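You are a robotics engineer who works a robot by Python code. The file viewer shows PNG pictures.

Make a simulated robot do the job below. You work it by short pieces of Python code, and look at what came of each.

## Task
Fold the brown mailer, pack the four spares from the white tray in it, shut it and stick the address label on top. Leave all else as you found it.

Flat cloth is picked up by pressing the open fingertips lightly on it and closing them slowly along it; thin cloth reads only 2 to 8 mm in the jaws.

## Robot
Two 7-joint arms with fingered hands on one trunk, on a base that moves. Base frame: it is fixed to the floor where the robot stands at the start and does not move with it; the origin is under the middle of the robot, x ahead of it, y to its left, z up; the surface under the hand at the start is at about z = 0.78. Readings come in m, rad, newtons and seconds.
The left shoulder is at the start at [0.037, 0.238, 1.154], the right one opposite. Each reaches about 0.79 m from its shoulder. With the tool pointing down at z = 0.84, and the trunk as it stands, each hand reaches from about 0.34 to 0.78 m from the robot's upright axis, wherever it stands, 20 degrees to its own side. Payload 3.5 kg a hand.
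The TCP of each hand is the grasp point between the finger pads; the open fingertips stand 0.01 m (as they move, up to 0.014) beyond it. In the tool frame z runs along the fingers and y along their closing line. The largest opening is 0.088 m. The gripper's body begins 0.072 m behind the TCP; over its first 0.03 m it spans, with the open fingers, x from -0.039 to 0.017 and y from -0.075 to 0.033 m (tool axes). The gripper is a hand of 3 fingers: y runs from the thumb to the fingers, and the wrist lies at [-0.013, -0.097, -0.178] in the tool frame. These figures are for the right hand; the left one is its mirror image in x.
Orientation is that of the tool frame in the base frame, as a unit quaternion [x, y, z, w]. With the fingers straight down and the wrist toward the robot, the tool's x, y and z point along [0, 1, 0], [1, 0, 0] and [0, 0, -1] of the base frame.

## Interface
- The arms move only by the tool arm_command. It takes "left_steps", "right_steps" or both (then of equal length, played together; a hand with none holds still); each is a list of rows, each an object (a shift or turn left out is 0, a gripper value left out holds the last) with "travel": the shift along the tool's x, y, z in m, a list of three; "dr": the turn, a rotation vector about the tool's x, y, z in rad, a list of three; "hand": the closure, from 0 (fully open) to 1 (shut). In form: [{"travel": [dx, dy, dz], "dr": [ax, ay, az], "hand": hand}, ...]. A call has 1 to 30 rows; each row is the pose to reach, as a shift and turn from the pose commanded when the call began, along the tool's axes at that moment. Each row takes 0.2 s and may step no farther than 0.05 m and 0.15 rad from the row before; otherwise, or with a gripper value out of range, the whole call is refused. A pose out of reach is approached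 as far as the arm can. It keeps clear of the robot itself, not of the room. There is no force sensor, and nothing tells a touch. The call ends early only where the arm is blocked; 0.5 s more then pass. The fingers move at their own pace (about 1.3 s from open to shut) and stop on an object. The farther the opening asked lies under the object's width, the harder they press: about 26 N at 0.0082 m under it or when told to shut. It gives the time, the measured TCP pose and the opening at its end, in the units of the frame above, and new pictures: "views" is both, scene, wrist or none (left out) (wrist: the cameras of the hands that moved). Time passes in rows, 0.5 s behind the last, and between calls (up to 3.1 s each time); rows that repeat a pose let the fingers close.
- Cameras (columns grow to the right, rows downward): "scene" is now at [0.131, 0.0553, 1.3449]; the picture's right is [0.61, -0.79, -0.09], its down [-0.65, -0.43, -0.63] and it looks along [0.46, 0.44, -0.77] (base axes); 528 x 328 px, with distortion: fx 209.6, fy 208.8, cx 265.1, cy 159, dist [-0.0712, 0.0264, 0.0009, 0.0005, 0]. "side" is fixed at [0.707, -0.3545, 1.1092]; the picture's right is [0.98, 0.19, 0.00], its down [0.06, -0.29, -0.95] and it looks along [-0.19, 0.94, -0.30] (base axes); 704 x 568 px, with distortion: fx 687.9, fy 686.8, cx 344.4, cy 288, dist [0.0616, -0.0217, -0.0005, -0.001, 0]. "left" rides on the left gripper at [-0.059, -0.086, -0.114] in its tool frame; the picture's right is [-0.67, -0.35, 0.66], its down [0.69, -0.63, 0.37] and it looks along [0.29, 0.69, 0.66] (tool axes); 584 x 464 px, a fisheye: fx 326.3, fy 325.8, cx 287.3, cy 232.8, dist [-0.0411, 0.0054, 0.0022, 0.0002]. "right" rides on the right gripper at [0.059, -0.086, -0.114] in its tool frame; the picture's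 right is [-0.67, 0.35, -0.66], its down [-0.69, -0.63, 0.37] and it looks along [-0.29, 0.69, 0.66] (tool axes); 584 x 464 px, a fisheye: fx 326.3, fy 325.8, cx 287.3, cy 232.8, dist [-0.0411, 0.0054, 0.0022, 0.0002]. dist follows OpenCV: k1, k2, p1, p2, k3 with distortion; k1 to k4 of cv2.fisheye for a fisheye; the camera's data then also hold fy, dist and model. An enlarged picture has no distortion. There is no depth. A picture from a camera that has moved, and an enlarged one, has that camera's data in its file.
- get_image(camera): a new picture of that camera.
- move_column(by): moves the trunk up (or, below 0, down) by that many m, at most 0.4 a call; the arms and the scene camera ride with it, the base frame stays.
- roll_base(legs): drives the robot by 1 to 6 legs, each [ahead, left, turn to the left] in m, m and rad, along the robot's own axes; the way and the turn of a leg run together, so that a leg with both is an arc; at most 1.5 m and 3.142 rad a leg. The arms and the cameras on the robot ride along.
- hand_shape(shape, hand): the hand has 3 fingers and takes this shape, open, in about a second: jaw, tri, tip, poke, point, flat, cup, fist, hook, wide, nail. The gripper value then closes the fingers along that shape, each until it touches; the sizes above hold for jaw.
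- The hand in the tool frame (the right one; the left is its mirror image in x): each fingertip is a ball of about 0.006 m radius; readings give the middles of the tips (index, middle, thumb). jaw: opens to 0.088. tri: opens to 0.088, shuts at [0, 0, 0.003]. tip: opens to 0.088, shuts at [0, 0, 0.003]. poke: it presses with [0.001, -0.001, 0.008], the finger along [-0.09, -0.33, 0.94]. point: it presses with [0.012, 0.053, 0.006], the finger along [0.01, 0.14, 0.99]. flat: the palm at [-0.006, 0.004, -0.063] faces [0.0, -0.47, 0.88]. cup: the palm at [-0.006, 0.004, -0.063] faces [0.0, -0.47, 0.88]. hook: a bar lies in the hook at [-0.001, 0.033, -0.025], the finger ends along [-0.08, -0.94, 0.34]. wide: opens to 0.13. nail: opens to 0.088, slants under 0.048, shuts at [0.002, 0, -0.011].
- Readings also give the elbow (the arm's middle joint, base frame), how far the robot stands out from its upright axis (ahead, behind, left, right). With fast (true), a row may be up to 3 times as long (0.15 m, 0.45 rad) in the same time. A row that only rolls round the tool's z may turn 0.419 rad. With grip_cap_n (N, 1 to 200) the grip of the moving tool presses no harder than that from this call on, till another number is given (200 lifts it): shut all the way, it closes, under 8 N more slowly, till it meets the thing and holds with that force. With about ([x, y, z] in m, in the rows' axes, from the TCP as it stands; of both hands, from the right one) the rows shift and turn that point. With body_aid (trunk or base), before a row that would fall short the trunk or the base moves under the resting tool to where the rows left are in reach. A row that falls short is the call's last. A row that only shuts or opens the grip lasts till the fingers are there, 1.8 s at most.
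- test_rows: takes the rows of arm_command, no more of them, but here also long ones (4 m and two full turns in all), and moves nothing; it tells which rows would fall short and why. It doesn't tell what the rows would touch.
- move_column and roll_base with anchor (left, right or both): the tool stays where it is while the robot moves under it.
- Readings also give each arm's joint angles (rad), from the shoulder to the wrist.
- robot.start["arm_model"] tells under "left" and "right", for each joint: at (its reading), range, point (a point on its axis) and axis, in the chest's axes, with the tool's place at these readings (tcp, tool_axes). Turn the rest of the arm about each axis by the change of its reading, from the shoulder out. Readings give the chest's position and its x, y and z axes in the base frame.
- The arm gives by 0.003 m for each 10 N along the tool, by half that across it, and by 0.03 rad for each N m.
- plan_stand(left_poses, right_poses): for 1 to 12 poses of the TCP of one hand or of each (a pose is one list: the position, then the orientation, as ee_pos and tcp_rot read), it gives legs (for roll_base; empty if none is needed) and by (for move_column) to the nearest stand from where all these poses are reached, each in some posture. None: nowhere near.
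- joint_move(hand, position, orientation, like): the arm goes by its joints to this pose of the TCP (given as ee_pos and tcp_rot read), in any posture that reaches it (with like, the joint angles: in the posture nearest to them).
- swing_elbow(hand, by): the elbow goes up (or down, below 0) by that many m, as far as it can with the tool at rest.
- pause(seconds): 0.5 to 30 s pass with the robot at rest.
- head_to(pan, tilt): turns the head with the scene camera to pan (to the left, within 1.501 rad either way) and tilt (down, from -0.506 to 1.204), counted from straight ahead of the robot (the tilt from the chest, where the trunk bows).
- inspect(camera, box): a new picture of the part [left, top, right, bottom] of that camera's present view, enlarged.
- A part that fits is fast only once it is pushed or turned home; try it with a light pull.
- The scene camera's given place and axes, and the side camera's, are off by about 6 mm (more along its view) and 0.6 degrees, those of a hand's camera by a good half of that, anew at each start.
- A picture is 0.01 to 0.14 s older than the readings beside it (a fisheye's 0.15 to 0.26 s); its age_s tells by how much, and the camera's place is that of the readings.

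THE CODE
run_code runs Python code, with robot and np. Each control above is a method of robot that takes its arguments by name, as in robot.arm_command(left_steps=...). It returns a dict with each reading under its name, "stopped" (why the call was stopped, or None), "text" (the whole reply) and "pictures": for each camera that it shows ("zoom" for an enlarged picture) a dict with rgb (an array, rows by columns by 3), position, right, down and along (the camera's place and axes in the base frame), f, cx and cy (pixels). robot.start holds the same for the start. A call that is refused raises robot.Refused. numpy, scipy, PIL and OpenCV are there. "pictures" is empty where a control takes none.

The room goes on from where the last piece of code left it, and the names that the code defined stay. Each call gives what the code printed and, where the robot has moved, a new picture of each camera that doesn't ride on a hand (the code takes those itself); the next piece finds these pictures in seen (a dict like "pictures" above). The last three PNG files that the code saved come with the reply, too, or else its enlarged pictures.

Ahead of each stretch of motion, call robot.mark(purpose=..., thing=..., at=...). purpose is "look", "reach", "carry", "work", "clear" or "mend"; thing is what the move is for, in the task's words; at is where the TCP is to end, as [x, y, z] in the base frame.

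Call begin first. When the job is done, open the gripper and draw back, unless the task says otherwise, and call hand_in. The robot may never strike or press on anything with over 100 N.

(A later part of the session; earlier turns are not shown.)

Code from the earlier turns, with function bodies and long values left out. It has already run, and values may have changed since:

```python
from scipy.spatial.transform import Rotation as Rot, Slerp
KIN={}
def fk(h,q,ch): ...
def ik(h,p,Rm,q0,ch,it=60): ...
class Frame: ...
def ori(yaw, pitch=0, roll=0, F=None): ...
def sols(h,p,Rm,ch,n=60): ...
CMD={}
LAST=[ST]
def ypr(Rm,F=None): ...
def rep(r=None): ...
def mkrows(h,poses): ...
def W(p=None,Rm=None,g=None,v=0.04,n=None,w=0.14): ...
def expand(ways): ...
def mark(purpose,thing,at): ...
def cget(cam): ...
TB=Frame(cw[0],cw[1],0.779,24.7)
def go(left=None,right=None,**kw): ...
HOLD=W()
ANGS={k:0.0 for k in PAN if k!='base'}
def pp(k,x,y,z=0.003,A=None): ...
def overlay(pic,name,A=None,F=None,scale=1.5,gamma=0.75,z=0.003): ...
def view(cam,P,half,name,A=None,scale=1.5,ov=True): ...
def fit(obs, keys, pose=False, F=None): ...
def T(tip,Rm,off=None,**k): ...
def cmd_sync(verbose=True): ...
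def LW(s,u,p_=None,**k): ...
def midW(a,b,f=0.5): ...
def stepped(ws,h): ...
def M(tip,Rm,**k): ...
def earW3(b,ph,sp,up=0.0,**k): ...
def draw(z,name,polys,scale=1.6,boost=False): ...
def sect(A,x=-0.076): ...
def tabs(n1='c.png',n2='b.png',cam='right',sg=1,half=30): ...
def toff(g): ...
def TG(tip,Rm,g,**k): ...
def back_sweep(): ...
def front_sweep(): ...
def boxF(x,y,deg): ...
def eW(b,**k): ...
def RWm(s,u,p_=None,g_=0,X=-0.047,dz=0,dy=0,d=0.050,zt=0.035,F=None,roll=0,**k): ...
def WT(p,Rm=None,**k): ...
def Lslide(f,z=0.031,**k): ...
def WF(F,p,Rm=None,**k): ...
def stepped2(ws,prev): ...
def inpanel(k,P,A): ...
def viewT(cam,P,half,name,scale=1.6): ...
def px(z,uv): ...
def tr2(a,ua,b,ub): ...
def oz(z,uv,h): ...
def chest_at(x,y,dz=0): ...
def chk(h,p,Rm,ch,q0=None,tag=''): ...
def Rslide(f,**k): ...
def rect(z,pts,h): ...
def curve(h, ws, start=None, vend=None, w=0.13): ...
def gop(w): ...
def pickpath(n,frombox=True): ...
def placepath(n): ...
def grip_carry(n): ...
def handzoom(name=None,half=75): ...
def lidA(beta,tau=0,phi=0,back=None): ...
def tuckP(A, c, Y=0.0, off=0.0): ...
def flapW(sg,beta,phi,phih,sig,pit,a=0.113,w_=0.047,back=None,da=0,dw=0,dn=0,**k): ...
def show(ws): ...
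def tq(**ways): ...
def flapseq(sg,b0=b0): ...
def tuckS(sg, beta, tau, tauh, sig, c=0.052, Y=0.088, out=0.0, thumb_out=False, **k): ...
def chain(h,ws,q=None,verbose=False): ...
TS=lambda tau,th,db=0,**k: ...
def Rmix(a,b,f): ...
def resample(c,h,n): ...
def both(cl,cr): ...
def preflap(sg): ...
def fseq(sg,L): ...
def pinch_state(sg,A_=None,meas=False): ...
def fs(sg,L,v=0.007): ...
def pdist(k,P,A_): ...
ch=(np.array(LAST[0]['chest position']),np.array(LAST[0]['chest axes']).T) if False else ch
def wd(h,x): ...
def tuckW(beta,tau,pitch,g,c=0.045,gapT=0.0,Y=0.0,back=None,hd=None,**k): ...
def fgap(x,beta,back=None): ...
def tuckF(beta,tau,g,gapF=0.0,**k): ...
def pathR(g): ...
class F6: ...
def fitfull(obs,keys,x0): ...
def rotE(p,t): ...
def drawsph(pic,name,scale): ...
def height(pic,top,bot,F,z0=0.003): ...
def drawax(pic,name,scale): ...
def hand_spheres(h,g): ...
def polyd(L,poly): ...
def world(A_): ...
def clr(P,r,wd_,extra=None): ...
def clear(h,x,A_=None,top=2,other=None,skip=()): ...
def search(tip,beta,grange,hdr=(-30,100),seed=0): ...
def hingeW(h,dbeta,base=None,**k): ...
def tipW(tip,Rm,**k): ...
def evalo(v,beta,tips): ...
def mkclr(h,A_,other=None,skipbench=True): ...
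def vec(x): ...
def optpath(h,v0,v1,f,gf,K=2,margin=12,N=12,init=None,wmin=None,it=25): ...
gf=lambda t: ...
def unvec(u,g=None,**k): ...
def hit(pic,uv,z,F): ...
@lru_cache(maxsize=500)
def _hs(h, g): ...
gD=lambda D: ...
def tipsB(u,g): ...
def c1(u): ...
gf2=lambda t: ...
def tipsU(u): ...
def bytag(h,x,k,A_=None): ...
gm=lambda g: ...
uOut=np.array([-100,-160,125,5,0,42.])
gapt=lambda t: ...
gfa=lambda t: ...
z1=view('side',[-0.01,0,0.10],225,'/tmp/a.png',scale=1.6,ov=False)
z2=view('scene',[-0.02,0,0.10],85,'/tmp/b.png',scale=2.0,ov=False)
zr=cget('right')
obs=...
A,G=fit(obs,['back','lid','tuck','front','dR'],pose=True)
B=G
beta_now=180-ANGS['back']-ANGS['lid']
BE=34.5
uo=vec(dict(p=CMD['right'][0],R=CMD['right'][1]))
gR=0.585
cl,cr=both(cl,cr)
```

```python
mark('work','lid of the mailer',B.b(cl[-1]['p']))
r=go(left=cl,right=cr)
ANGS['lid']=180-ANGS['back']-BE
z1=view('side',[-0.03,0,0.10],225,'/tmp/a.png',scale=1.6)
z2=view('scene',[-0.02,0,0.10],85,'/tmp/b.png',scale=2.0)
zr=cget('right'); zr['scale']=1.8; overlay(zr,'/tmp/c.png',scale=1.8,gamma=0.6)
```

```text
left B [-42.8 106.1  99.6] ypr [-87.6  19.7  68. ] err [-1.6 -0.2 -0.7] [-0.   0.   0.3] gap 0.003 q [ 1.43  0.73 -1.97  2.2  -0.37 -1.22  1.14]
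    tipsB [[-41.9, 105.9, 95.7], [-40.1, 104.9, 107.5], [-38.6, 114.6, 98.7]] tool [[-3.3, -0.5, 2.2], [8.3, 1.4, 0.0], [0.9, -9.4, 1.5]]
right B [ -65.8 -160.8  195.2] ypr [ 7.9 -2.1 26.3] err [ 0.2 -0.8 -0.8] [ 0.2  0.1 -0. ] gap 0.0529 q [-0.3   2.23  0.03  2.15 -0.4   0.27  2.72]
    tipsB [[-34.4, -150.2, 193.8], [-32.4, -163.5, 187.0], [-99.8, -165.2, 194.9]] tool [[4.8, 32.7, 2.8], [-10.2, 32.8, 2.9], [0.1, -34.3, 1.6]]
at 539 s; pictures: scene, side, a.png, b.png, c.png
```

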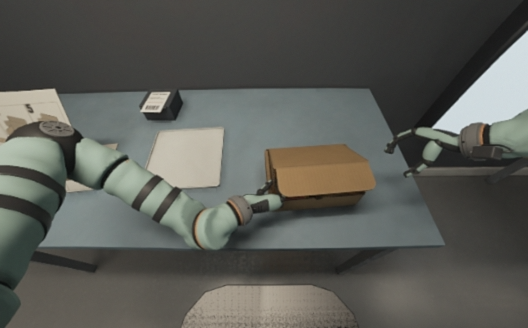

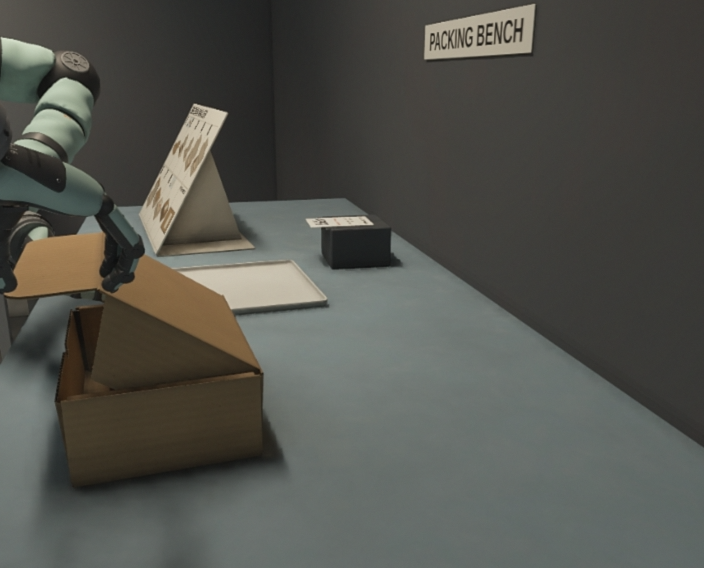

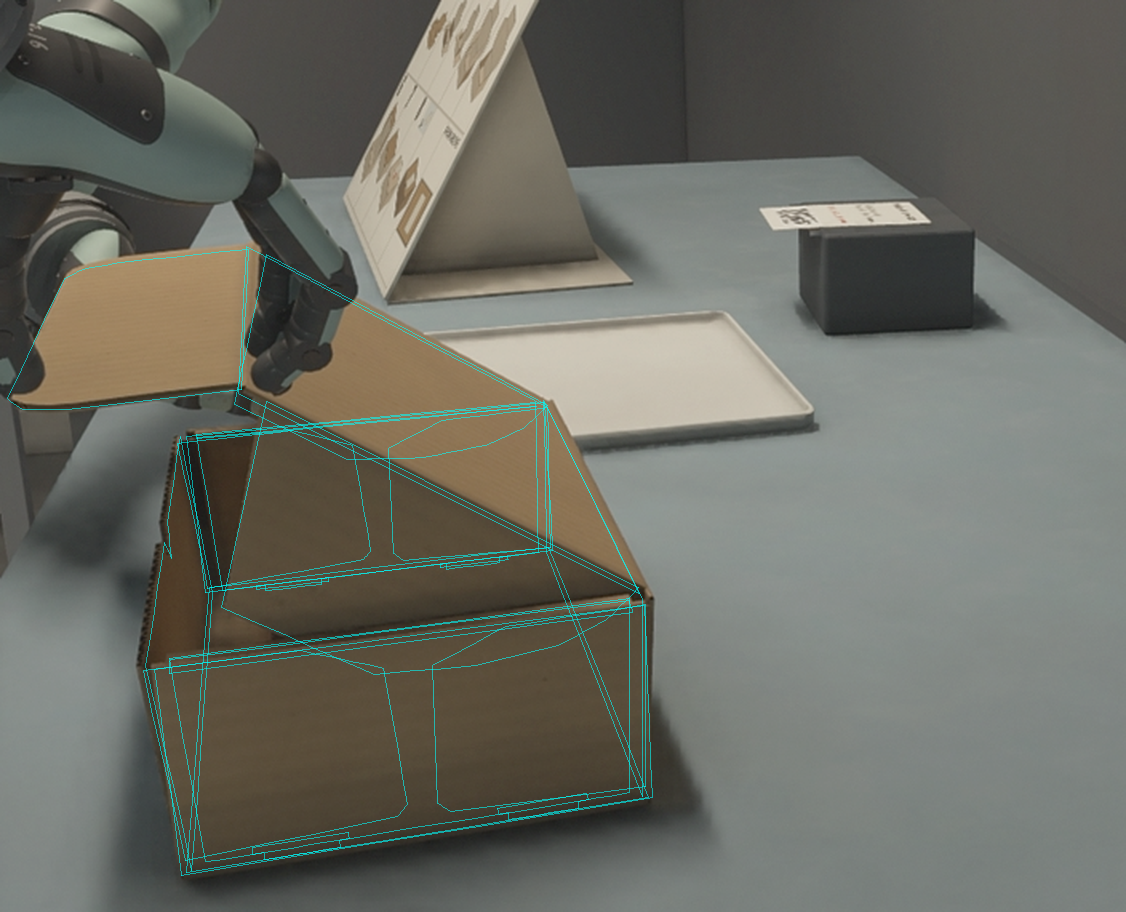

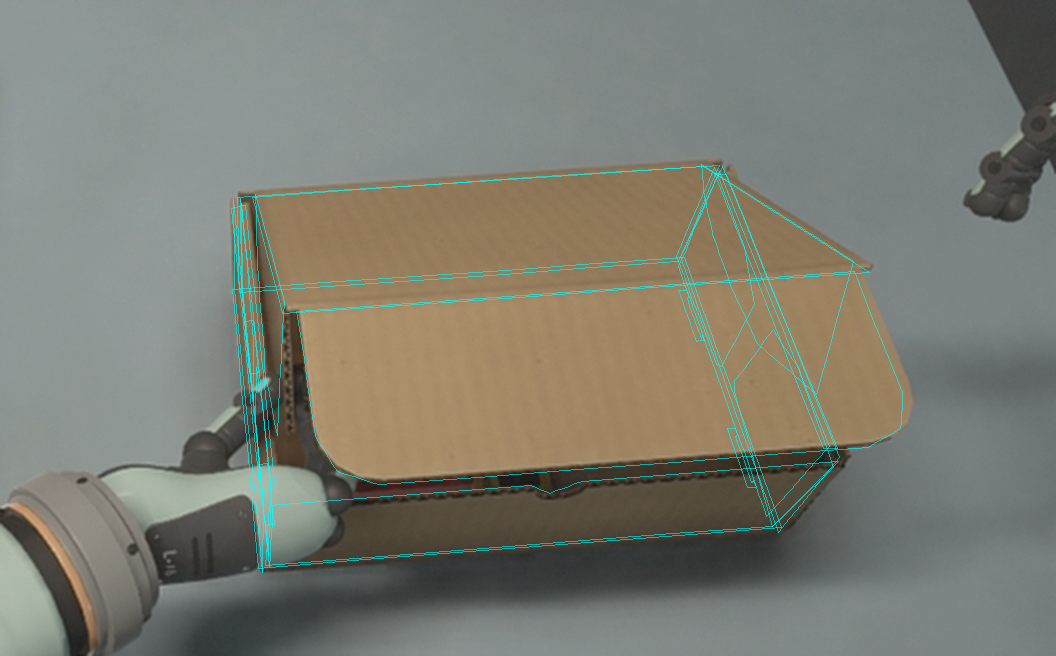

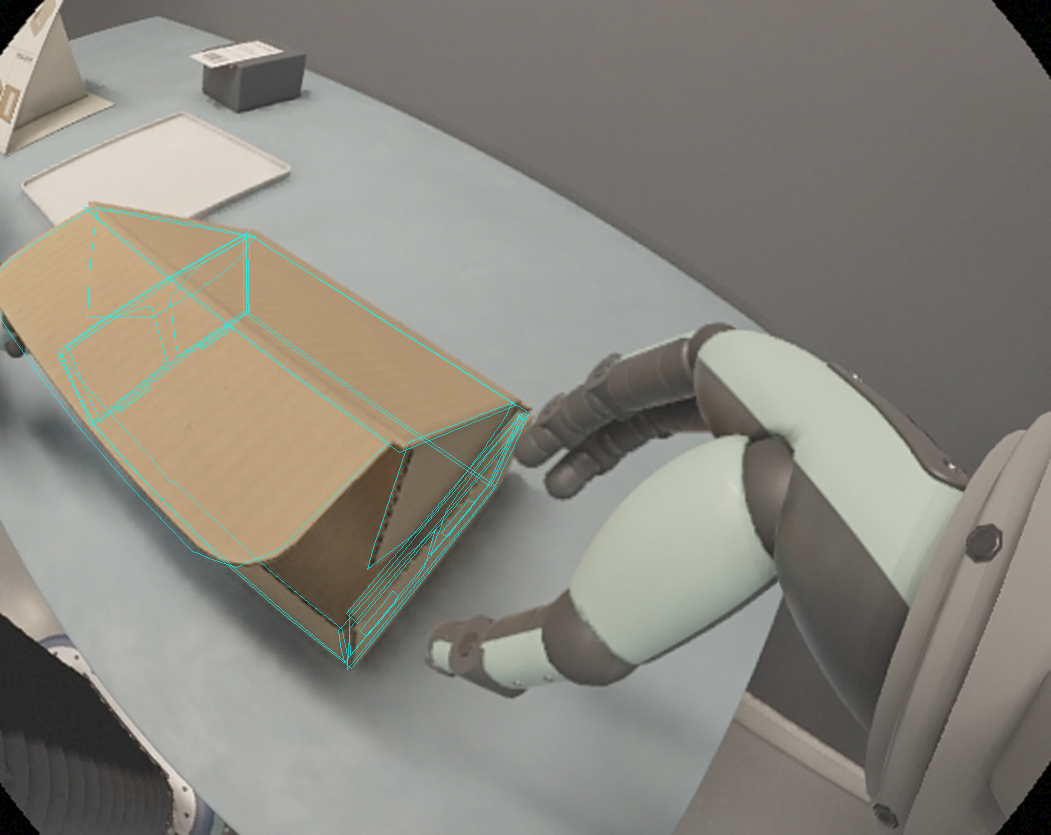

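```python
ANGS.update(lidA(35,36.3,88,87.5))
gJ=0.39; CT=0.052
def TF(be,tau,**k):
    x=tuckF(be,tau,gJ,c=CT,**k); x['g']=gR; return x
xl=dict(p=CMD['left'][0],R=CMD['left'][1],g=1)
for HD in (10,18):
    xg=TF(35,36.3,gapF=0.001,gapT=0.001); pg=B.b(xg['p'])
    over=curve('right',[W([-0.058,-0.09,0.203],ori(HD,-3,14),gR,v=0.03),W(pg+[0.0,-0.012,0.017],ori(HD,-6,2),gR,v=0.03),W(pg,xg['R'],gR,v=0.007)])
    fold=[TF(be,ta) for be,ta in ((34.5,50),(34,65),(33,80),(32,93),(31,104),(27,103),(23,101))]
    print(HD,np.round(pg*1000,1),[float(ypr(x['R'])[1]) for x in [xg]+fold],[fgap(dict(x,g=gJ),be)[0] for x,be in zip(fold,(34.5,34,33,32,31,27,23))],len(over),tq(right=over+fold+[W([-0.09,0,0.10],ori(HD,18,0),0.3),W([-0.10,0,0.075],ori(HD,15,0),0.3)]))
    print([clear('right',dict(x,g=gJ),top=1,other=xl) for x in over])
for be,ta in ((33,80),(32,93),(31,104),(27,103),(23,101)): print(be,ta,'tuck tip',np.round(tuckP(lidA(be,ta),0.074,0,0.0015)*1000),'thumb',np.round(tuckP(lidA(be,ta),CT,0,0.0075)*1000))
IT=np.array([-0.005,0.005,0.003])
for o_ in ((-60,10,0),(-70,18,0),(-80,22,0),(-75,20,-8),(-75,20,8)):
    Rm=ori(*o_); xb=T([0.0885,0.004,0.066],Rm,off=IT,g=1)
    print(o_,wd('left',xb),clear('left',xb,top=4,other=dict(xg,g=gJ)),bytag('left',xb,'back'))
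print(np.round(pp('back',0.157-0.013,0,0,ANGS)*1000,1))
```

```text
10 [-61.2   5.8 174.6] [-4.8, 5.8, 17.0, 26.5, 31.5, 32.5, 36.5, 40.5] [np.float64(142.4), np.float64(141.1), np.float64(137.2), np.float64(130.0), np.float64(120.3), np.float64(121.2), np.float64(123.0)] 9 right hand would fall short: row 3, 4, 5, 6, 7, 8, 9, 10, 11, 12, 13, 14, 15, 16, 17, 18, 19, 20, 21, 22, 23 (row 3: joint 2, 7 at its end (1 is at th
[[(27, 'lid', 'finger')], [(26, 'lid', 'finger')], [(27, 'lid', 'finger')], [(24, 'lid', 'finger')], [(18, 'lid', 'finger')], [(14, 'lid', 'finger')], [(10, 'lid', 'finger')], [(6, 'lid', 'finger')], [(0, 'tuck', 'thumb')]]
18 [-62.3  10.3 175.4] [-3.3, 7.7, 19.0, 29.0, 34.2, 35.0, 38.5, 42.2] [np.float64(146.2), np.float64(145.2), np.float64(141.9), np.float64(134.9), np.float64(125.0), np.float64(125.4), np.float64(126.9)] 9 right hand would fall short: row 3, 4, 5, 6, 7, 8, 9, 10, 11, 12, 13, 14, 15, 16, 17, 18, 19, 20, 21, 22, 23, 24 (row 3: joint 2, 7 at its end (1 is a
[[(26, 'lid', 'finger')], [(26, 'lid', 'finger')], [(27, 'lid', 'finger')], [(23, 'lid', 'finger')], [(18, 'lid', 'finger')], [(13, 'lid', 'finger')], [(9, 'lid', 'finger')], [(5, 'lid', 'finger')], [(0, 'tuck', 'thumb')]]
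33 80 tuck tip [-97.   0. 112.] thumb [-87.   0. 132.]
32 93 tuck tip [-85.   0.  99.] thumb [-79.   0. 121.]
31 104 tuck tip [-72.   0.  91.] thumb [-72.   0. 113.]
27 103 tuck tip [-74.   0.  80.] thumb [-74.   0. 103.]
23 101 tuck tip [-76.   0.  70.] thumb [-77.   0.  92.]
(-60, 10, 0) 0.5 [(-8, 'lid', 'thumb1'), (-7, 'back', 'thumb'), (7, 'tuck', 'cam'), (20, 'dL', 'cam')] {'finger': 0, 'fing2': 17, 'thumb': -7, 'thumb1': -7, 'thumb2': 14, 'palm': 44, 'flange': 68, 'neck': 88, 'wrist': 101, 'cam': 109}
(-70, 18, 0) 0.506 [(-11, 'lid', 'cam'), (-8, 'dL', 'cam'), (-7, 'back', 'thumb1'), (18, 'tuck', 'cam')] {'finger': -1, 'fing2': 17, 'thumb': -6, 'thumb1': -7, 'thumb2': 7, 'palm': 42, 'flange': 53, 'neck': 71, 'wrist': 82, 'cam': 90}
(-80, 22, 0) 0.525 [(-5, 'back', 'thumb1'), (-4, 'lid', 'thumb1'), (1, 'dL', 'cam'), (43, 'tuck', 'cam')] {'finger': -1, 'fing2': 17, 'thumb': -2, 'thumb1': -5, 'thumb2': 3, 'palm': 41, 'flange': 46, 'neck': 62, 'wrist': 73, 'cam': 73}
(-75, 20, -8) 0.529 [(-6, 'back', 'thumb1'), (-5, 'lid', 'thumb1'), (6, 'dL', 'cam'), (39, 'tuck', 'cam')] {'finger': 0, 'fing2': 19, 'thumb': -3, 'thumb1': -6, 'thumb2': 4, 'palm': 41, 'flange': 47, 'neck': 63, 'wrist': 74, 'cam': 78}
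(-75, 20, 8) 0.501 [(-16, 'dL', 'cam'), (-14, 'lid', 'cam'), (-7, 'back', 'thumb1'), (23, 'tuck', 'cam')] {'finger': -2, 'fing2': 16, 'thumb': -5, 'thumb1': -7, 'thumb2': 6, 'palm': 41, 'flange': 52, 'neck': 69, 'wrist': 80, 'cam': 85}
[83.1  0.  66.6]
at 539 s; pictures: scene, side
```

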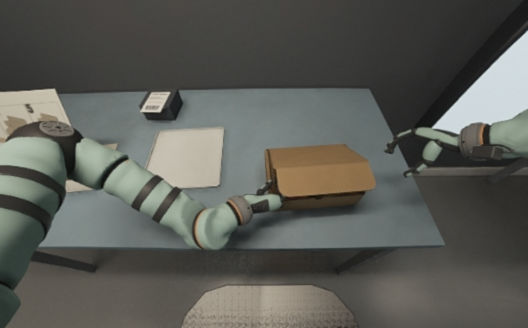

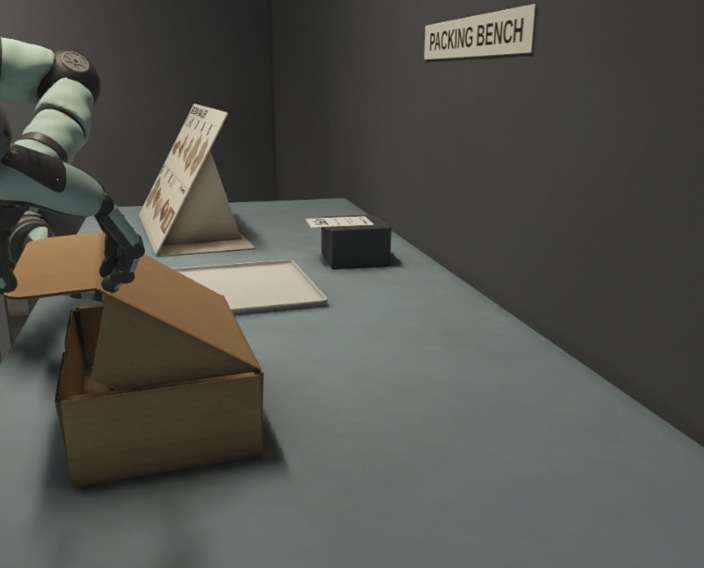

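```python
print(KIN['right']['rng'].round(2).tolist(), LAST[0]['right_elbow'], np.round(B.b(np.array(LAST[0]['right_elbow'])),3))
print(robot.test_rows(right_steps=mkrows('right',expand({'right':over})['right']))['text'][:900])
for m,q,e in sols('right',CMD['right'][0],CMD['right'][1],ch,n=80)[:40:2]: print(round(m,2),np.round(q,2),np.round(B.b(e),3))
xg2=dict(xg,g=gJ)
for o_ in ((-70,0,0),(-85,0,0),(-90,8,0),(-90,5,-8),(-80,5,-10)):
    Rm=ori(*o_); xb=T([0.0895,0.004,0.066],Rm,off=IT,g=1)
    print(o_,wd('left',xb),clear('left',xb,top=4,other=xg2),{k:v for k,v in bytag('left',xb,'back').items() if v<20})
```

```text
[[-1.15, 2.97], [-0.4, 2.57], [-2.57, 2.57], [0.03, 2.51], [-2.86, 2.86], [-2.86, 2.86], [-3.0, 3.0]] [0.245, -0.2222, 1.3051] [-0.361 -0.336  0.526]
right hand would fall short: row 3, 4, 5, 6, 7, 8, 9 (row 3: joint 2, 7 at its end (1 is at the shoulder); short by 0.015 m and 0.035 rad; another posture of the arm reaches the last pose; with body_aid the robot looks for a place from which the rows are in reach)
right fingertips at the last pose, as now bent (base frame): [[0.359, 0.253, 0.949], [0.369, 0.242, 0.949], [0.317, 0.2, 0.954]]
0.38 [-0.45  2.08  0.28  2.13  2.33 -0.38  0.26] [-0.375 -0.358  0.493]
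0.34 [-0.81  2.    0.67  2.11  2.17 -0.47  0.41] [-0.382 -0.367  0.473]
0.33 [ 0.21  1.75 -0.2   2.18  1.98 -0.72  0.66] [-0.395 -0.388  0.413]
0.33 [ 0.25  0.94  0.26  2.18  1.91 -1.78  1.03] [-0.371 -0.336  0.195]
0.32 [ 0.37  0.6   0.41  2.19  2.03 -2.32  1.22] [-0.329 -0.266  0.134]
0.31 [ 0.59  1.86 -0.66  2.2   2.03 -0.58  0.57] [-0.388 -0.381  0.445]
0.3 [ 1.98 -0.1   2.14  2.22  1.07  2.51  0.41] [-0.114  0.016  0.418]
0.29 [ 1.15  1.88 -1.26  2.22  2.03 -0.54  0.53] [-0.385 -0.378  0.456]
0.25 [ 1.94 -0.13  2.1   2.22  0.02 -2.61 -0.64] [-0.113  0.019  0.404]
0.21 [-0.32  2.35 -0.02  2.14  0.2   0.25  2.18] [-0.345 -0.315  0.551]
0.15 [ 1.9  -0.15  2.05  2.22  0.14 -2.72 -0.52] [-0.114  0.021  0.392]
0.14 [ 0.35  0.65  0.39  2.19 -2.72  2.22  2.75] [-0.337 -0.279  0.142]
0.12 [-0.34  2.21  0.09  2.14  2.74 -0.28 -0.15] [-0.362 -0.34   0.523]
0.12 [ 0.94  1.88 -1.03  2.22 -1.39  0.55 -2.88] [-0.386 -0.379  0.453]
0.11 [ 1.51  1.89 -1.64  2.23 -1.39  0.52 -2.89] [-0.384 -0.377  0.461]
0.06 [ 1.87 -0.16  2.02  2.22  0.24 -2.81 -0.42] [-0.114  0.022  0.383]
0.01 [ 1.85 -0.17  2.01  2.22  0.29 -2.85 -0.38] [-0.114  0.022  0.379]
0.0 [ 1.85 -0.17  2.01  2.22  0.3  -2.86 -0.37] [-0.114  0.022  0.378]
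0.0 [0.48 0.38 0.54 2.2  2.86 2.86 2.09] [-0.294 -0.21   0.114]
0.0 [ 0.38  0.58  0.42  2.19 -2.86  2.36  2.62] [-0.326 -0.261  0.132]
(-70, 0, 0) 0.532 [(-4, 'back', 'thumb'), (-3, 'lid', 'thumb'), (31, 'other hand', 'cam'), (33, 'tuck', 'cam')] {'finger': 1, 'fing2': 15, 'thumb': -4, 'thumb1': -4, 'thumb2': 18}
(-85, 0, 0) 0.554 [(0, 'back', 'finger'), (0, 'lid', 'finger'), (42, 'dL', 'cam'), (54, 'tuck', 'cam')] {'finger': 0, 'fing2': 13, 'thumb': 1, 'thumb1': 1, 'thumb2': 19}
(-90, 8, 0) 0.555 [(-1, 'back', 'finger'), (0, 'lid', 'finger'), (33, 'dL', 'cam'), (58, 'bench', 'thumb')] {'finger': -1, 'fing2': 15, 'thumb': 3, 'thumb1': 3, 'thumb2': 15}
(-90, 5, -8) 0.578 [(0, 'back', 'finger'), (2, 'lid', 'finger'), (53, 'dL', 'cam'), (58, 'bench', 'finger')] {'finger': 0, 'fing2': 15, 'thumb': 5, 'thumb1': 5, 'thumb2': 18}
(-80, 5, -10) 0.563 [(1, 'back', 'finger'), (2, 'lid', 'thumb'), (46, 'dL', 'cam'), (58, 'bench', 'finger')] {'finger': 1, 'fing2': 17, 'thumb': 1, 'thumb1': 1, 'thumb2': 16}
at 539 s; pictures: scene, side
```

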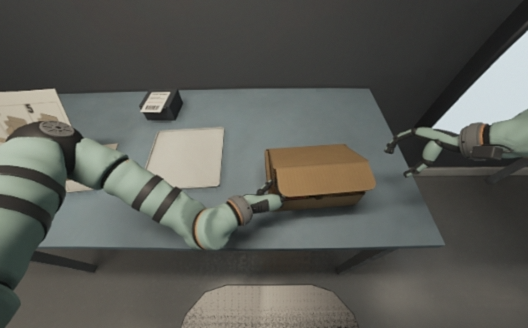

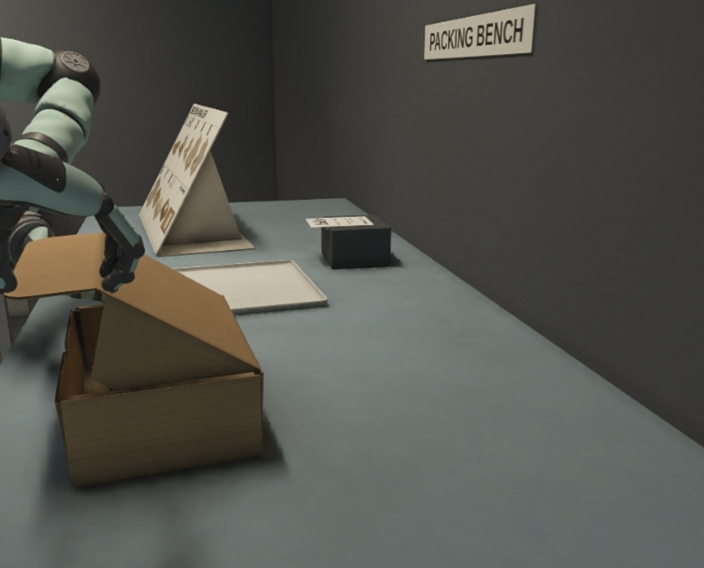

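```python
q0=np.array(LAST[0]['right_joint angles'])
def fkp(h,q):
    P,Q,pts,axs=fk(h,q,ch); return P,(Q if isinstance(Q,np.ndarray) else Q.as_matrix()),pts
def simj(q0,q1,g,n=11):
    out=[]
    for t in np.linspace(0,1,n):
        P,Q,pts=fkp('right',q0+(q1-q0)*t); out.append((np.round(B.b(P)*1000).astype(int).tolist(),clear('right',dict(p=P,R=Q,g=g),top=1,other=xl)[0][0]))
    return out
for tgt,o_ in (([-0.060,-0.13,0.225],(10,-3,18)),([-0.058,-0.08,0.225],(10,-3,10)),([-0.058,-0.02,0.215],(10,-5,3))):
    x=W(tgt,ori(*o_))
    for like in ([-0.3,2.0,0.0,2.2,2.0,-0.6,0.7],[0.3,1.6,-0.3,2.25,1.8,-1.0,1.0],[1.0,1.2,-1.0,2.3,1.5,-1.5,1.7]):
        q1,e=ik('right',x['p'],x['R'],np.array(like),ch,it=200)
        print(tgt,np.round(q1,2),round(e*1000,1),'elbow',np.round(B.b(fkp('right',q1)[2][3]),2)); print('     ',simj(q0,q1,gJ,7))
```

```text
[-0.06, -0.13, 0.225] [-0.38  2.2   0.36  2.19  2.04 -0.47  0.67] 0.0 elbow [-0.36 -0.34  0.52]
      [([-68, -161, 197], 41), ([-43, -149, 219], 57), ([-22, -148, 233], 61), ([-13, -152, 238], 65), ([-16, -154, 235], 65), ([-33, -148, 228], 63), ([-60, -130, 225], 49)]
[-0.06, -0.13, 0.225] [ 0.52  1.6  -0.27  2.26  1.85 -1.12  1.02] 0.0 elbow [-0.36 -0.39  0.38]
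      [([-68, -161, 197], 41), ([-23, -168, 239], 76), ([5, -188, 266], 104), ([15, -205, 270], 118), ([7, -203, 255], 106), ([-18, -175, 235], 78), ([-60, -130, 225], 49)]
[-0.06, -0.13, 0.225] [ 0.81  1.75 -0.65  2.28  1.84 -0.91  0.95] 0.0 elbow [-0.36 -0.38  0.43]
      [([-68, -161, 197], 41), ([-30, -171, 236], 78), ([-4, -190, 261], 102), ([5, -204, 266], 114), ([-1, -200, 253], 103), ([-22, -174, 235], 78), ([-60, -130, 225], 49)]
[-0.058, -0.08, 0.225] [-0.38  2.49  0.42  2.28  1.59 -0.39  1.27] 0.1 elbow [-0.32 -0.28  0.58]
      [([-68, -161, 197], 41), ([-48, -139, 219], 52), ([-33, -124, 234], 55), ([-24, -112, 241], 58), ([-24, -102, 241], 58), ([-35, -92, 234], 54), ([-58, -80, 225], 47)]
[-0.058, -0.08, 0.225] [ 0.86  1.41 -0.52  2.37  1.69 -1.46  1.4 ] 0.1 elbow [-0.3  -0.37  0.36]
      [([-68, -161, 197], 41), ([-19, -169, 246], 79), ([11, -187, 276], 109), ([22, -194, 278], 116), ([15, -175, 259], 91), ([-11, -131, 237], 56), ([-58, -80, 225], 47)]
[-0.058, -0.08, 0.225] [ 1.05  1.53 -0.76  2.38  1.65 -1.29  1.38] 0.0 elbow [-0.3  -0.37  0.4 ]
      [([-68, -161, 197], 41), ([-23, -170, 243], 79), ([5, -185, 272], 105), ([17, -189, 275], 111), ([12, -169, 260], 88), ([-13, -127, 239], 57), ([-58, -80, 225], 47)]
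[-0.058, -0.02, 0.215] [-0.75  2.57  0.94  2.26  1.53 -0.83  1.63] 0.1 elbow [-0.26 -0.26  0.55]
      [([-68, -161, 197], 41), ([-35, -131, 224], 50), ([-11, -105, 243], 58), ([1, -82, 249], 64), ([-1, -61, 244], 60), ([-21, -40, 231], 50), ([-58, -20, 215], 37)]
[-0.058, -0.02, 0.215] [ 1.16  1.15 -0.79  2.39  1.68 -1.82  1.76] 0.0 elbow [-0.22 -0.33  0.34]
      [([-68, -161, 197], 41), ([-12, -177, 249], 85), ([21, -196, 274], 114), ([35, -189, 266], 109), ([28, -143, 240], 70), ([-5, -75, 220], 40), ([-58, -20, 215], 37)]
[-0.058, -0.02, 0.215] [ 1.27  1.22 -0.94  2.39  1.64 -1.69  1.74] 0.0 elbow [-0.22 -0.33  0.37]
      [([-68, -161, 197], 41), ([-15, -177, 248], 84), ([18, -192, 273], 110), ([32, -182, 267], 105), ([27, -135, 244], 71), ([-4, -70, 223], 43), ([-58, -20, 215], 37)]
at 539 s; pictures: none, as the robot has not moved
```

```python
gJ=0.30; gR=round(1-(0.088*(1-gJ))/0.13,3); print(gR)
def chainq(h,ws,q):
    out=[]; prev=None
    for x in ws:
        for f_ in ((0.33,0.67,1.0) if prev is not None else (1.0,)):
            y=midW(prev,x,f_) if prev is not None else x; q,e=ik(h,y['p'],y['R'],q,ch,it=100)
        m=np.minimum(q-KIN[h]['rng'][:,0],KIN[h]['rng'][:,1]-q); out.append((round(e*1000),round(float(m.min()),2),int(m.argmin())+1)); prev=x
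    return out,np.round(q,2)
for HD in (5,12,20):
    xg=TF(35,36.3,gapF=0.001,gapT=0.001); pg=B.b(xg['p'])
    fold=[TF(be,ta) for be,ta in ((34.5,50),(34,65),(33,80),(32,93),(31,104),(27,103),(23,101))]
    xo=W(pg+[0,-0.012,0.035],ori(HD,-6,2))
    print(HD,np.round(pg*1000,1),[float(ypr(x['R'])[1]) for x in [xg]+fold],[float(fgap(dict(x,g=gJ),be)[0]) for x,be in zip(fold,(34.5,34,33,32,31,27,23))],[wd('right',x) for x in fold])
    print('   ',chainq('right',[xo,xg]+fold+[W([-0.07,0,0.105],ori(HD,15,0)),W([-0.085,0,0.078],ori(HD,10,0))],np.array([1.16,1.15,-0.79,2.39,1.68,-1.82,1.76])))
```

```text
0.526
5 [-57.1   3.2 171.6] [-8.8, 0.2, 9.2, 16.8, 20.8, 21.7, 25.8, 29.8] [131.2, 128.0, 122.1, 113.9, 104.3, 105.1, 106.9] [0.282, 0.262, 0.254, 0.257, 0.266, 0.263, 0.264]
    ([(0, 0.13, 4), (0, 0.18, 4), (0, 0.08, 4), (0, 0.01, 4), (1, 0.0, 4), (0, 0.01, 4), (0, 0.05, 4), (0, 0.04, 4), (0, 0.05, 4), (0, 0.01, 4), (0, 0.03, 4)], array([ 0.68,  0.92, -1.04,  2.48,  0.71, -1.86,  1.89]))
12 [-57.7   7.7 172.1] [-8.0, 1.2, 10.5, 18.0, 22.0, 22.8, 26.7, 30.7] [133.5, 130.7, 125.0, 116.8, 106.9, 107.8, 109.6] [0.28, 0.259, 0.252, 0.256, 0.265, 0.262, 0.263]
    ([(0, 0.15, 4), (0, 0.18, 4), (0, 0.08, 4), (0, 0.01, 4), (1, 0.0, 4), (0, 0.02, 4), (0, 0.05, 4), (0, 0.05, 4), (0, 0.05, 4), (0, 0.01, 4), (0, 0.04, 4)], array([ 0.49,  0.86, -0.82,  2.47,  0.68, -1.71,  1.53]))
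20 [-59.1  12.8 173.2] [-6.3, 3.2, 12.5, 20.3, 24.2, 25.0, 28.5, 32.2] [137.9, 135.4, 130.0, 121.9, 112.0, 112.4, 114.0] [0.277, 0.257, 0.251, 0.256, 0.265, 0.264, 0.266]
    ([(0, 0.16, 4), (0, 0.17, 4), (0, 0.07, 4), (0, 0.0, 4), (1, 0.0, 4), (0, 0.02, 4), (0, 0.06, 4), (0, 0.06, 4), (0, 0.07, 4), (0, 0.03, 4), (0, 0.05, 4)], array([ 0.42,  0.87, -0.72,  2.46,  0.72, -1.54,  1.27]))
at 539 s; pictures: none, as the robot has not moved
```

```python
gJ=0.22; gR=round(1-(0.088*(1-gJ))/0.13,3); YT=0.035; HD=6; print(gR)
def TF(be,tau,**k):
    x=tuckF(be,tau,gJ,c=CT,Y=YT,**k); x['g']=gR; return x
xg=TF(35,36.3,gapF=0.001,gapT=0.001); pg=B.b(xg['p'])
fold=[TF(be,ta) for be,ta in ((34.5,50),(34,65),(33,80),(32,93),(31,104),(27,103),(23,101))]
xo=W(pg+[0,-0.016,0.040],ori(HD,-8,2))
print(HD,np.round(pg*1000,1),[float(ypr(x['R'])[1]) for x in [xg]+fold],[float(fgap(dict(x,g=gJ),be)[0]) for x,be in zip(fold,(34.5,34,33,32,31,27,23))],[wd('right',x) for x in fold])
like=np.array([1.3,0.95,-1.05,2.33,1.65,-1.95,2.1]); q1,e=ik('right',xo['p'],xo['R'],like,ch,it=200); print(np.round(q1,2),e,np.round(B.b(fkp('right',q1)[2][3]),2))
print(chainq('right',[xo,xg]+fold+[W([-0.06,YT,0.105],ori(HD,12,0)),W([-0.075,YT,0.080],ori(HD,8,0))],q1))
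print(simj(q0,q1,0.39,11))
```

```text
0.472
6 [-53.9  39.2 169.3] [-11.2, -3.0, 5.0, 11.5, 14.7, 15.8, 19.8, 24.0] [123.2, 119.3, 112.5, 103.5, 93.9, 94.8, 96.8] [0.306, 0.287, 0.279, 0.281, 0.289, 0.283, 0.28]
[ 1.34  1.   -0.98  2.31  1.73 -1.93  2.  ] 1.372757794018077e-05 [-0.17 -0.28  0.36]
([(0, 0.2, 4), (0, 0.27, 4), (0, 0.17, 4), (0, 0.1, 4), (0, 0.08, 4), (0, 0.09, 4), (0, 0.12, 4), (0, 0.11, 4), (0, 0.1, 4), (0, 0.08, 4), (0, 0.1, 4)], array([ 0.97,  0.86, -1.27,  2.41,  0.84, -1.91,  2.11]))
[([-68, -161, 197], 41), ([-28, -174, 232], 76), ([3, -191, 259], 99), ([25, -203, 271], 118), ([40, -204, 269], 121), ([49, -186, 256], 108), ([49, -150, 238], 84), ([39, -101, 222], 65), ([15, -50, 212], 43), ([-18, -6, 208], 32), ([-54, 23, 209], 33)]
at 539 s; pictures: none, as the robot has not moved
```

```python
mark('reach','tuck flap of the mailer lid',pg)
r=robot.joint_move(hand='right',position=xo['p'].tolist(),orientation=Rot.from_matrix(xo['R']).as_quat().tolist(),like=q1.tolist()); LAST[0]=r
CMD['right']=(xo['p'],xo['R']); cmd_sync(); rep(r)
z1=view('side',[-0.03,0,0.12],225,'/tmp/a.png',scale=1.6)
z2=view('scene',[-0.02,0,0.10],85,'/tmp/b.png',scale=2.0)
zr=cget('right'); zr['scale']=1.8; overlay(zr,'/tmp/c.png',scale=1.8,gamma=0.6)
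```

```text
left B [-42.3 105.9  98.5] ypr [-87.6  19.7  68. ] err [-1.2 -0.4 -1.8] [-0.   0.   0.3] gap 0.003 q [ 1.42  0.73 -1.97  2.2  -0.37 -1.22  1.14]
    tipsB [[-42.7, 105.1, 92.8], [-39.6, 104.7, 106.4], [-37.4, 115.8, 97.1]] tool [[-5.4, 0.2, 1.9], [8.3, 1.4, 0.0], [0.7, -10.9, 1.9]]
right B [-54.5  22.1 208.9] ypr [ 6.  -8.1  2.2] err [-0.5 -1.1 -0.4] [ 0.2  0.2 -0. ] gap 0.0529 q [ 1.37  1.03 -1.02  2.33  1.72 -1.88  1.98]
    tipsB [[-23.2, 30.5, 201.7], [-21.6, 15.6, 201.0], [-88.5, 18.5, 212.2]] tool [[4.8, 32.7, 2.8], [-10.2, 32.8, 2.9], [0.1, -34.3, 1.6]]
at 543 s; pictures: scene, side, a.png, b.png, c.png
```

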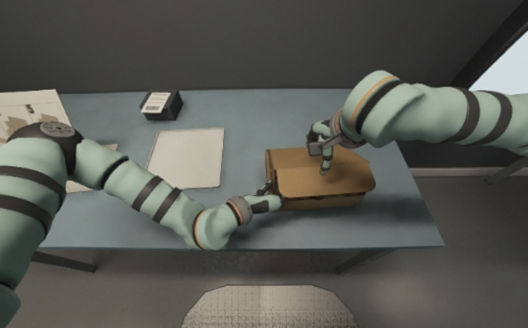

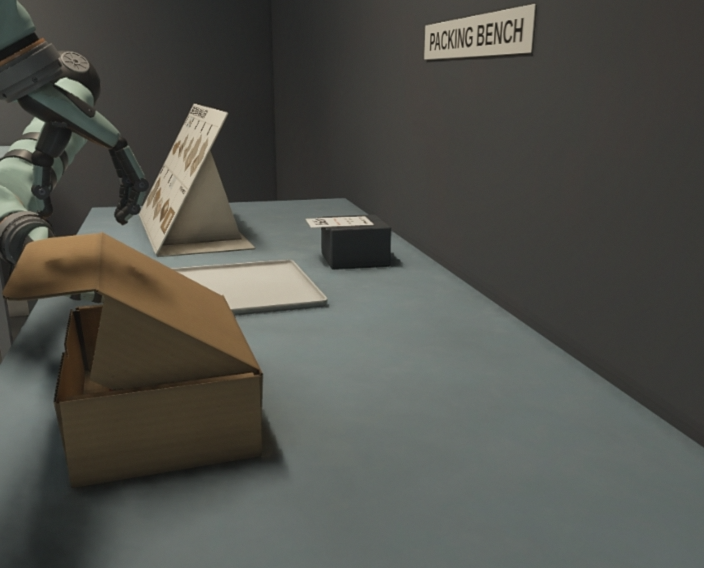

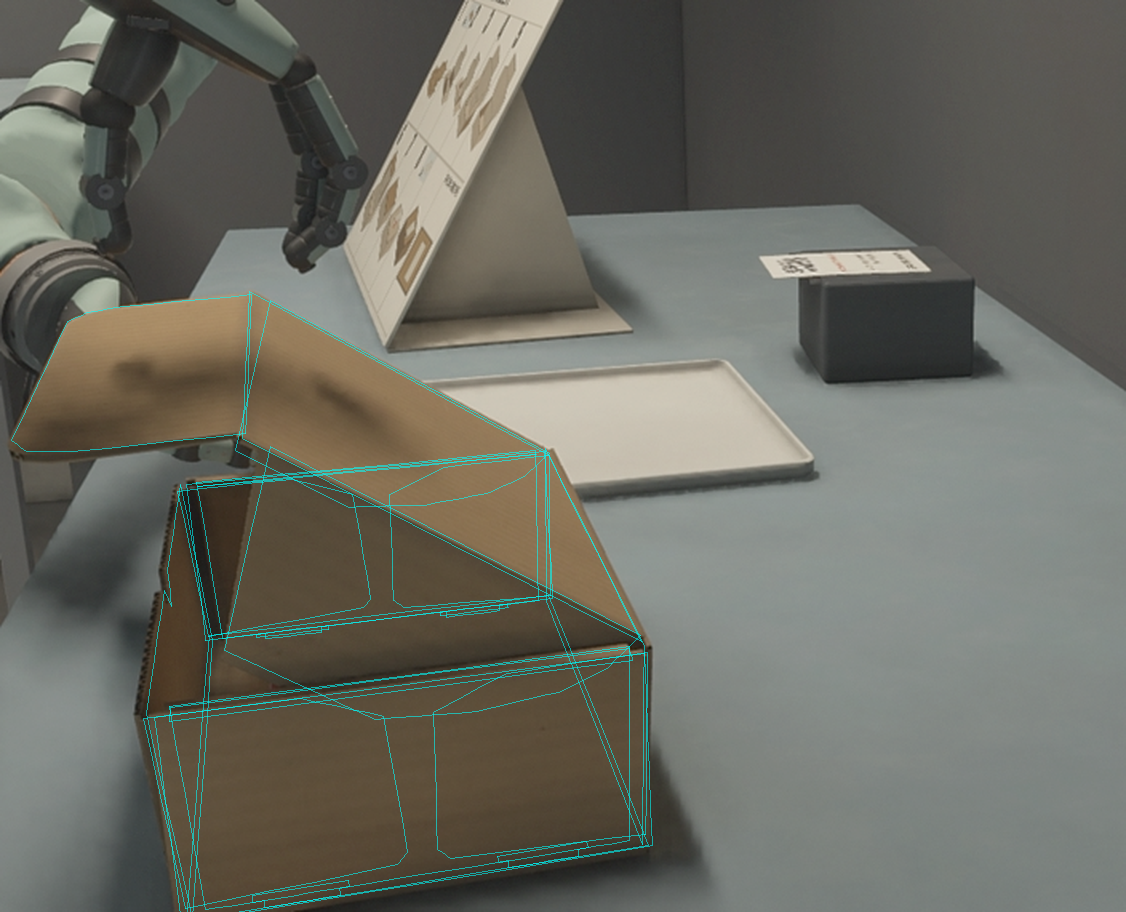

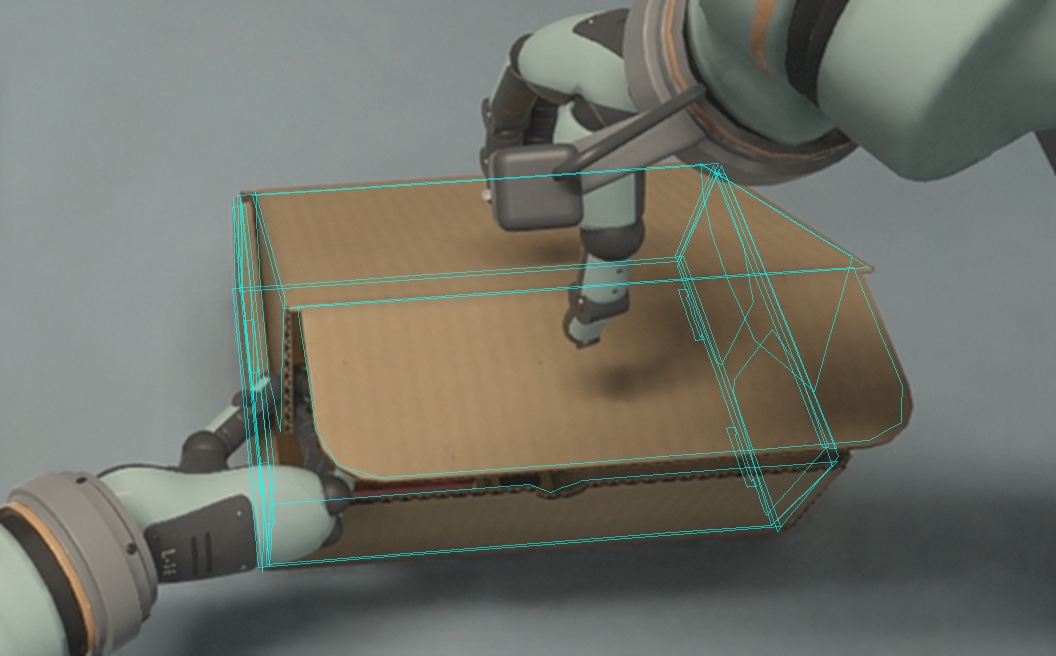

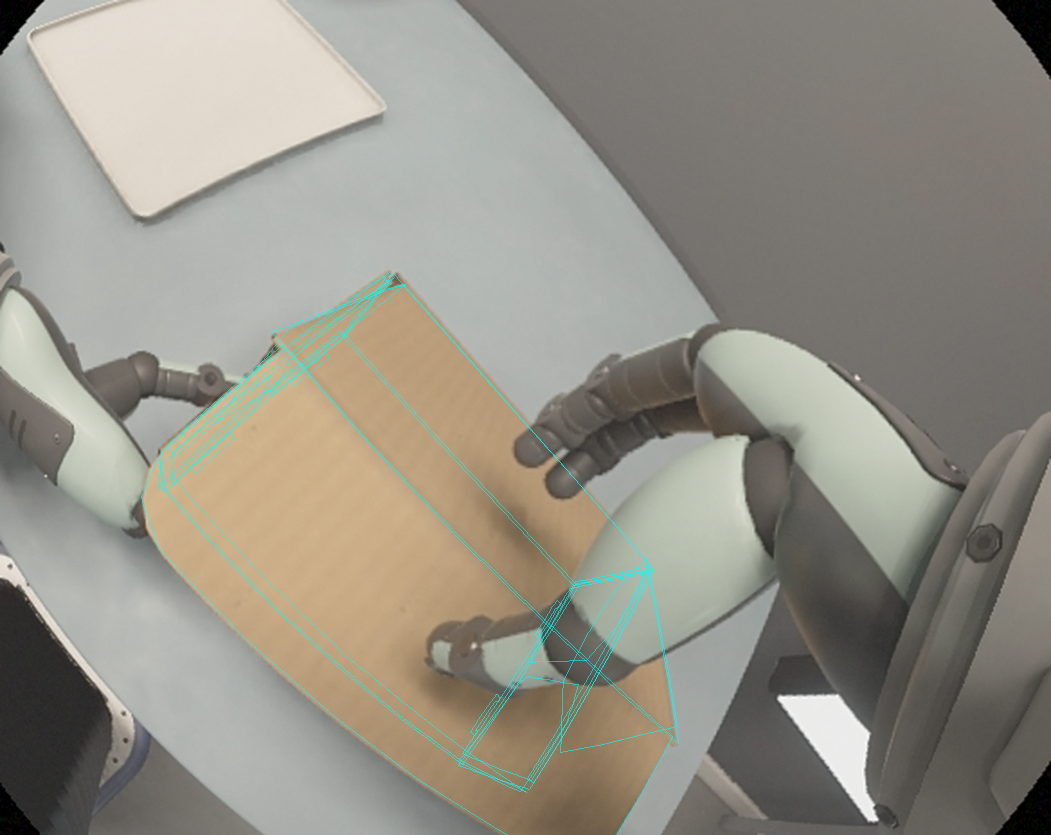

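```python
c=B.w([-0.0007,0,0]); B=Frame(*c,B.deg-0.25); ANGS.update(lidA(34.5,36.6,88,87.5))
xg=TF(34.5,36.6,gapF=0.0,gapT=0.0); pg=B.b(xg['p'])
cr=curve('right',[W(pg+[0,-0.003,0.014],Rmix(CMD['right'][1],xg['R'],0.7),gR,v=0.014),W(pg+[0,0,0.003],xg['R'],gR,v=0.008)])+[W(pg,xg['R'],gR,n=1)]
for x in cr: x['g']=gR
pl0=B.b(CMD['left'][0]); RL0=CMD['left'][1]; print(np.round(pl0*1000,1),np.round((B.R.T@RL0).T,2).tolist())
gO=0.62
relL=[W(pl0+[0,0.003,0.001],RL0,gO,n=1)]+[W(pl0+d,RL0,gO,n=1) for d in ([0,0.003,0.001],[-0.008,0.004,0.002],[-0.022,0.005,0.004],[-0.036,0.006,0.005],[-0.044,0.007,0.005])]
for x in relL: print(np.round(B.b(x['p'])*1000),clear('left',x,top=4),wd('left',x))
print(len(cr),tq(right=cr),tq(left=relL))
```

```text
[-40.9 106.2 100.3] [[0.37, 0.02, 0.93], [-0.27, -0.95, 0.13], [0.89, -0.3, -0.35]]
[-41. 109. 101.] [(9, 'dL', 'thumb'), (13, 'tL', 'thumb'), (14, 'sL', 'thumb'), (15, 'iL', 'thumb')] 0.318
[-41. 109. 101.] [(9, 'dL', 'thumb'), (13, 'tL', 'thumb'), (14, 'sL', 'thumb'), (15, 'iL', 'thumb')] 0.318
[-49. 110. 102.] [(10, 'dL', 'thumb'), (14, 'tL', 'thumb'), (15, 'sL', 'thumb'), (17, 'iL', 'thumb')] 0.312
[-63. 111. 104.] [(10, 'dL', 'thumb'), (17, 'tL', 'thumb'), (18, 'sL', 'thumb'), (19, 'iL', 'thumb')] 0.302
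[-77. 112. 105.] [(15, 'dL', 'thumb'), (17, 'front', 'finger'), (18, 'tL', 'thumb'), (19, 'sL', 'thumb')] 0.293
[-85. 113. 105.] [(18, 'front', 'finger'), (18, 'tL', 'thumb'), (19, 'sL', 'thumb'), (21, 'dL', 'thumb')] 0.289
5 every row is in reach every row is in reach
at 543 s; pictures: scene, side
```

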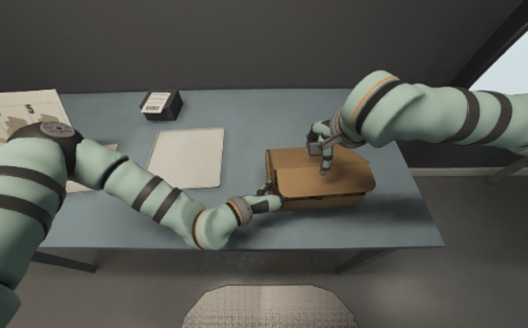

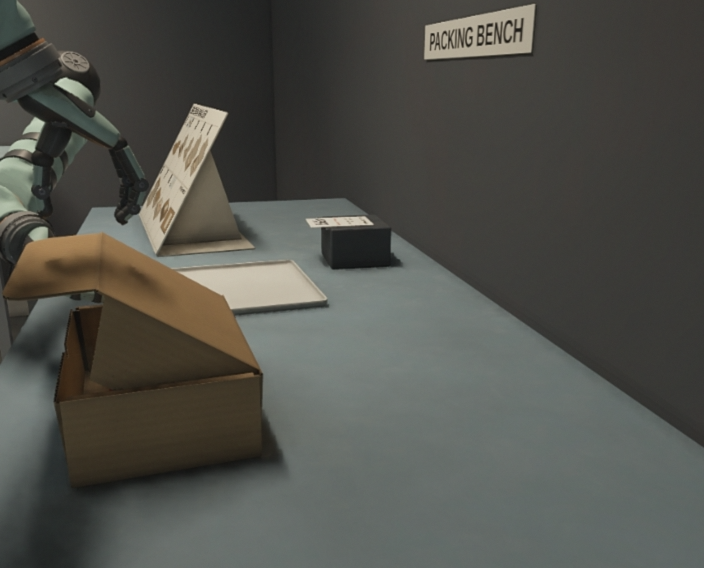

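```python
r=go(left=[HOLD],right=cr)
z1=view('side',[-0.04,0.03,0.15],110,'/tmp/a.png',scale=1.6)
zr=cget('right'); zr['scale']=1.8; overlay(zr,'/tmp/c.png',scale=1.8,gamma=0.6)
```

```text
left B [-42.1 105.9  98.4] ypr [-87.4  19.7  68. ] err [-1.2 -0.3 -1.9] [-0.   0.   0.3] gap 0.003 q [ 1.42  0.73 -1.97  2.2  -0.37 -1.21  1.14]
    tipsB [[-42.5, 105.0, 92.7], [-39.4, 104.7, 106.3], [-38.0, 115.8, 97.1]] tool [[-5.4, 0.2, 1.9], [8.3, 1.4, 0.0], [0.5, -10.7, 1.2]]
right B [-53.3  40.9 167.6] ypr [  5.9 -10.5  -0.1] err [1.4 1.6 0.6] [-0.  -0.  -0.1] gap 0.0679 q [ 1.35  0.92 -1.12  2.27  1.64 -1.91  2.04]
    tipsB [[-14.5, 50.1, 157.5], [-13.8, 34.9, 156.9], [-94.1, 37.2, 173.0]] tool [[5.2, 40.7, 2.7], [-10.0, 39.9, 3.5], [0.6, -41.3, 2.1]]
at 544 s; pictures: scene, side, a.png, c.png
```

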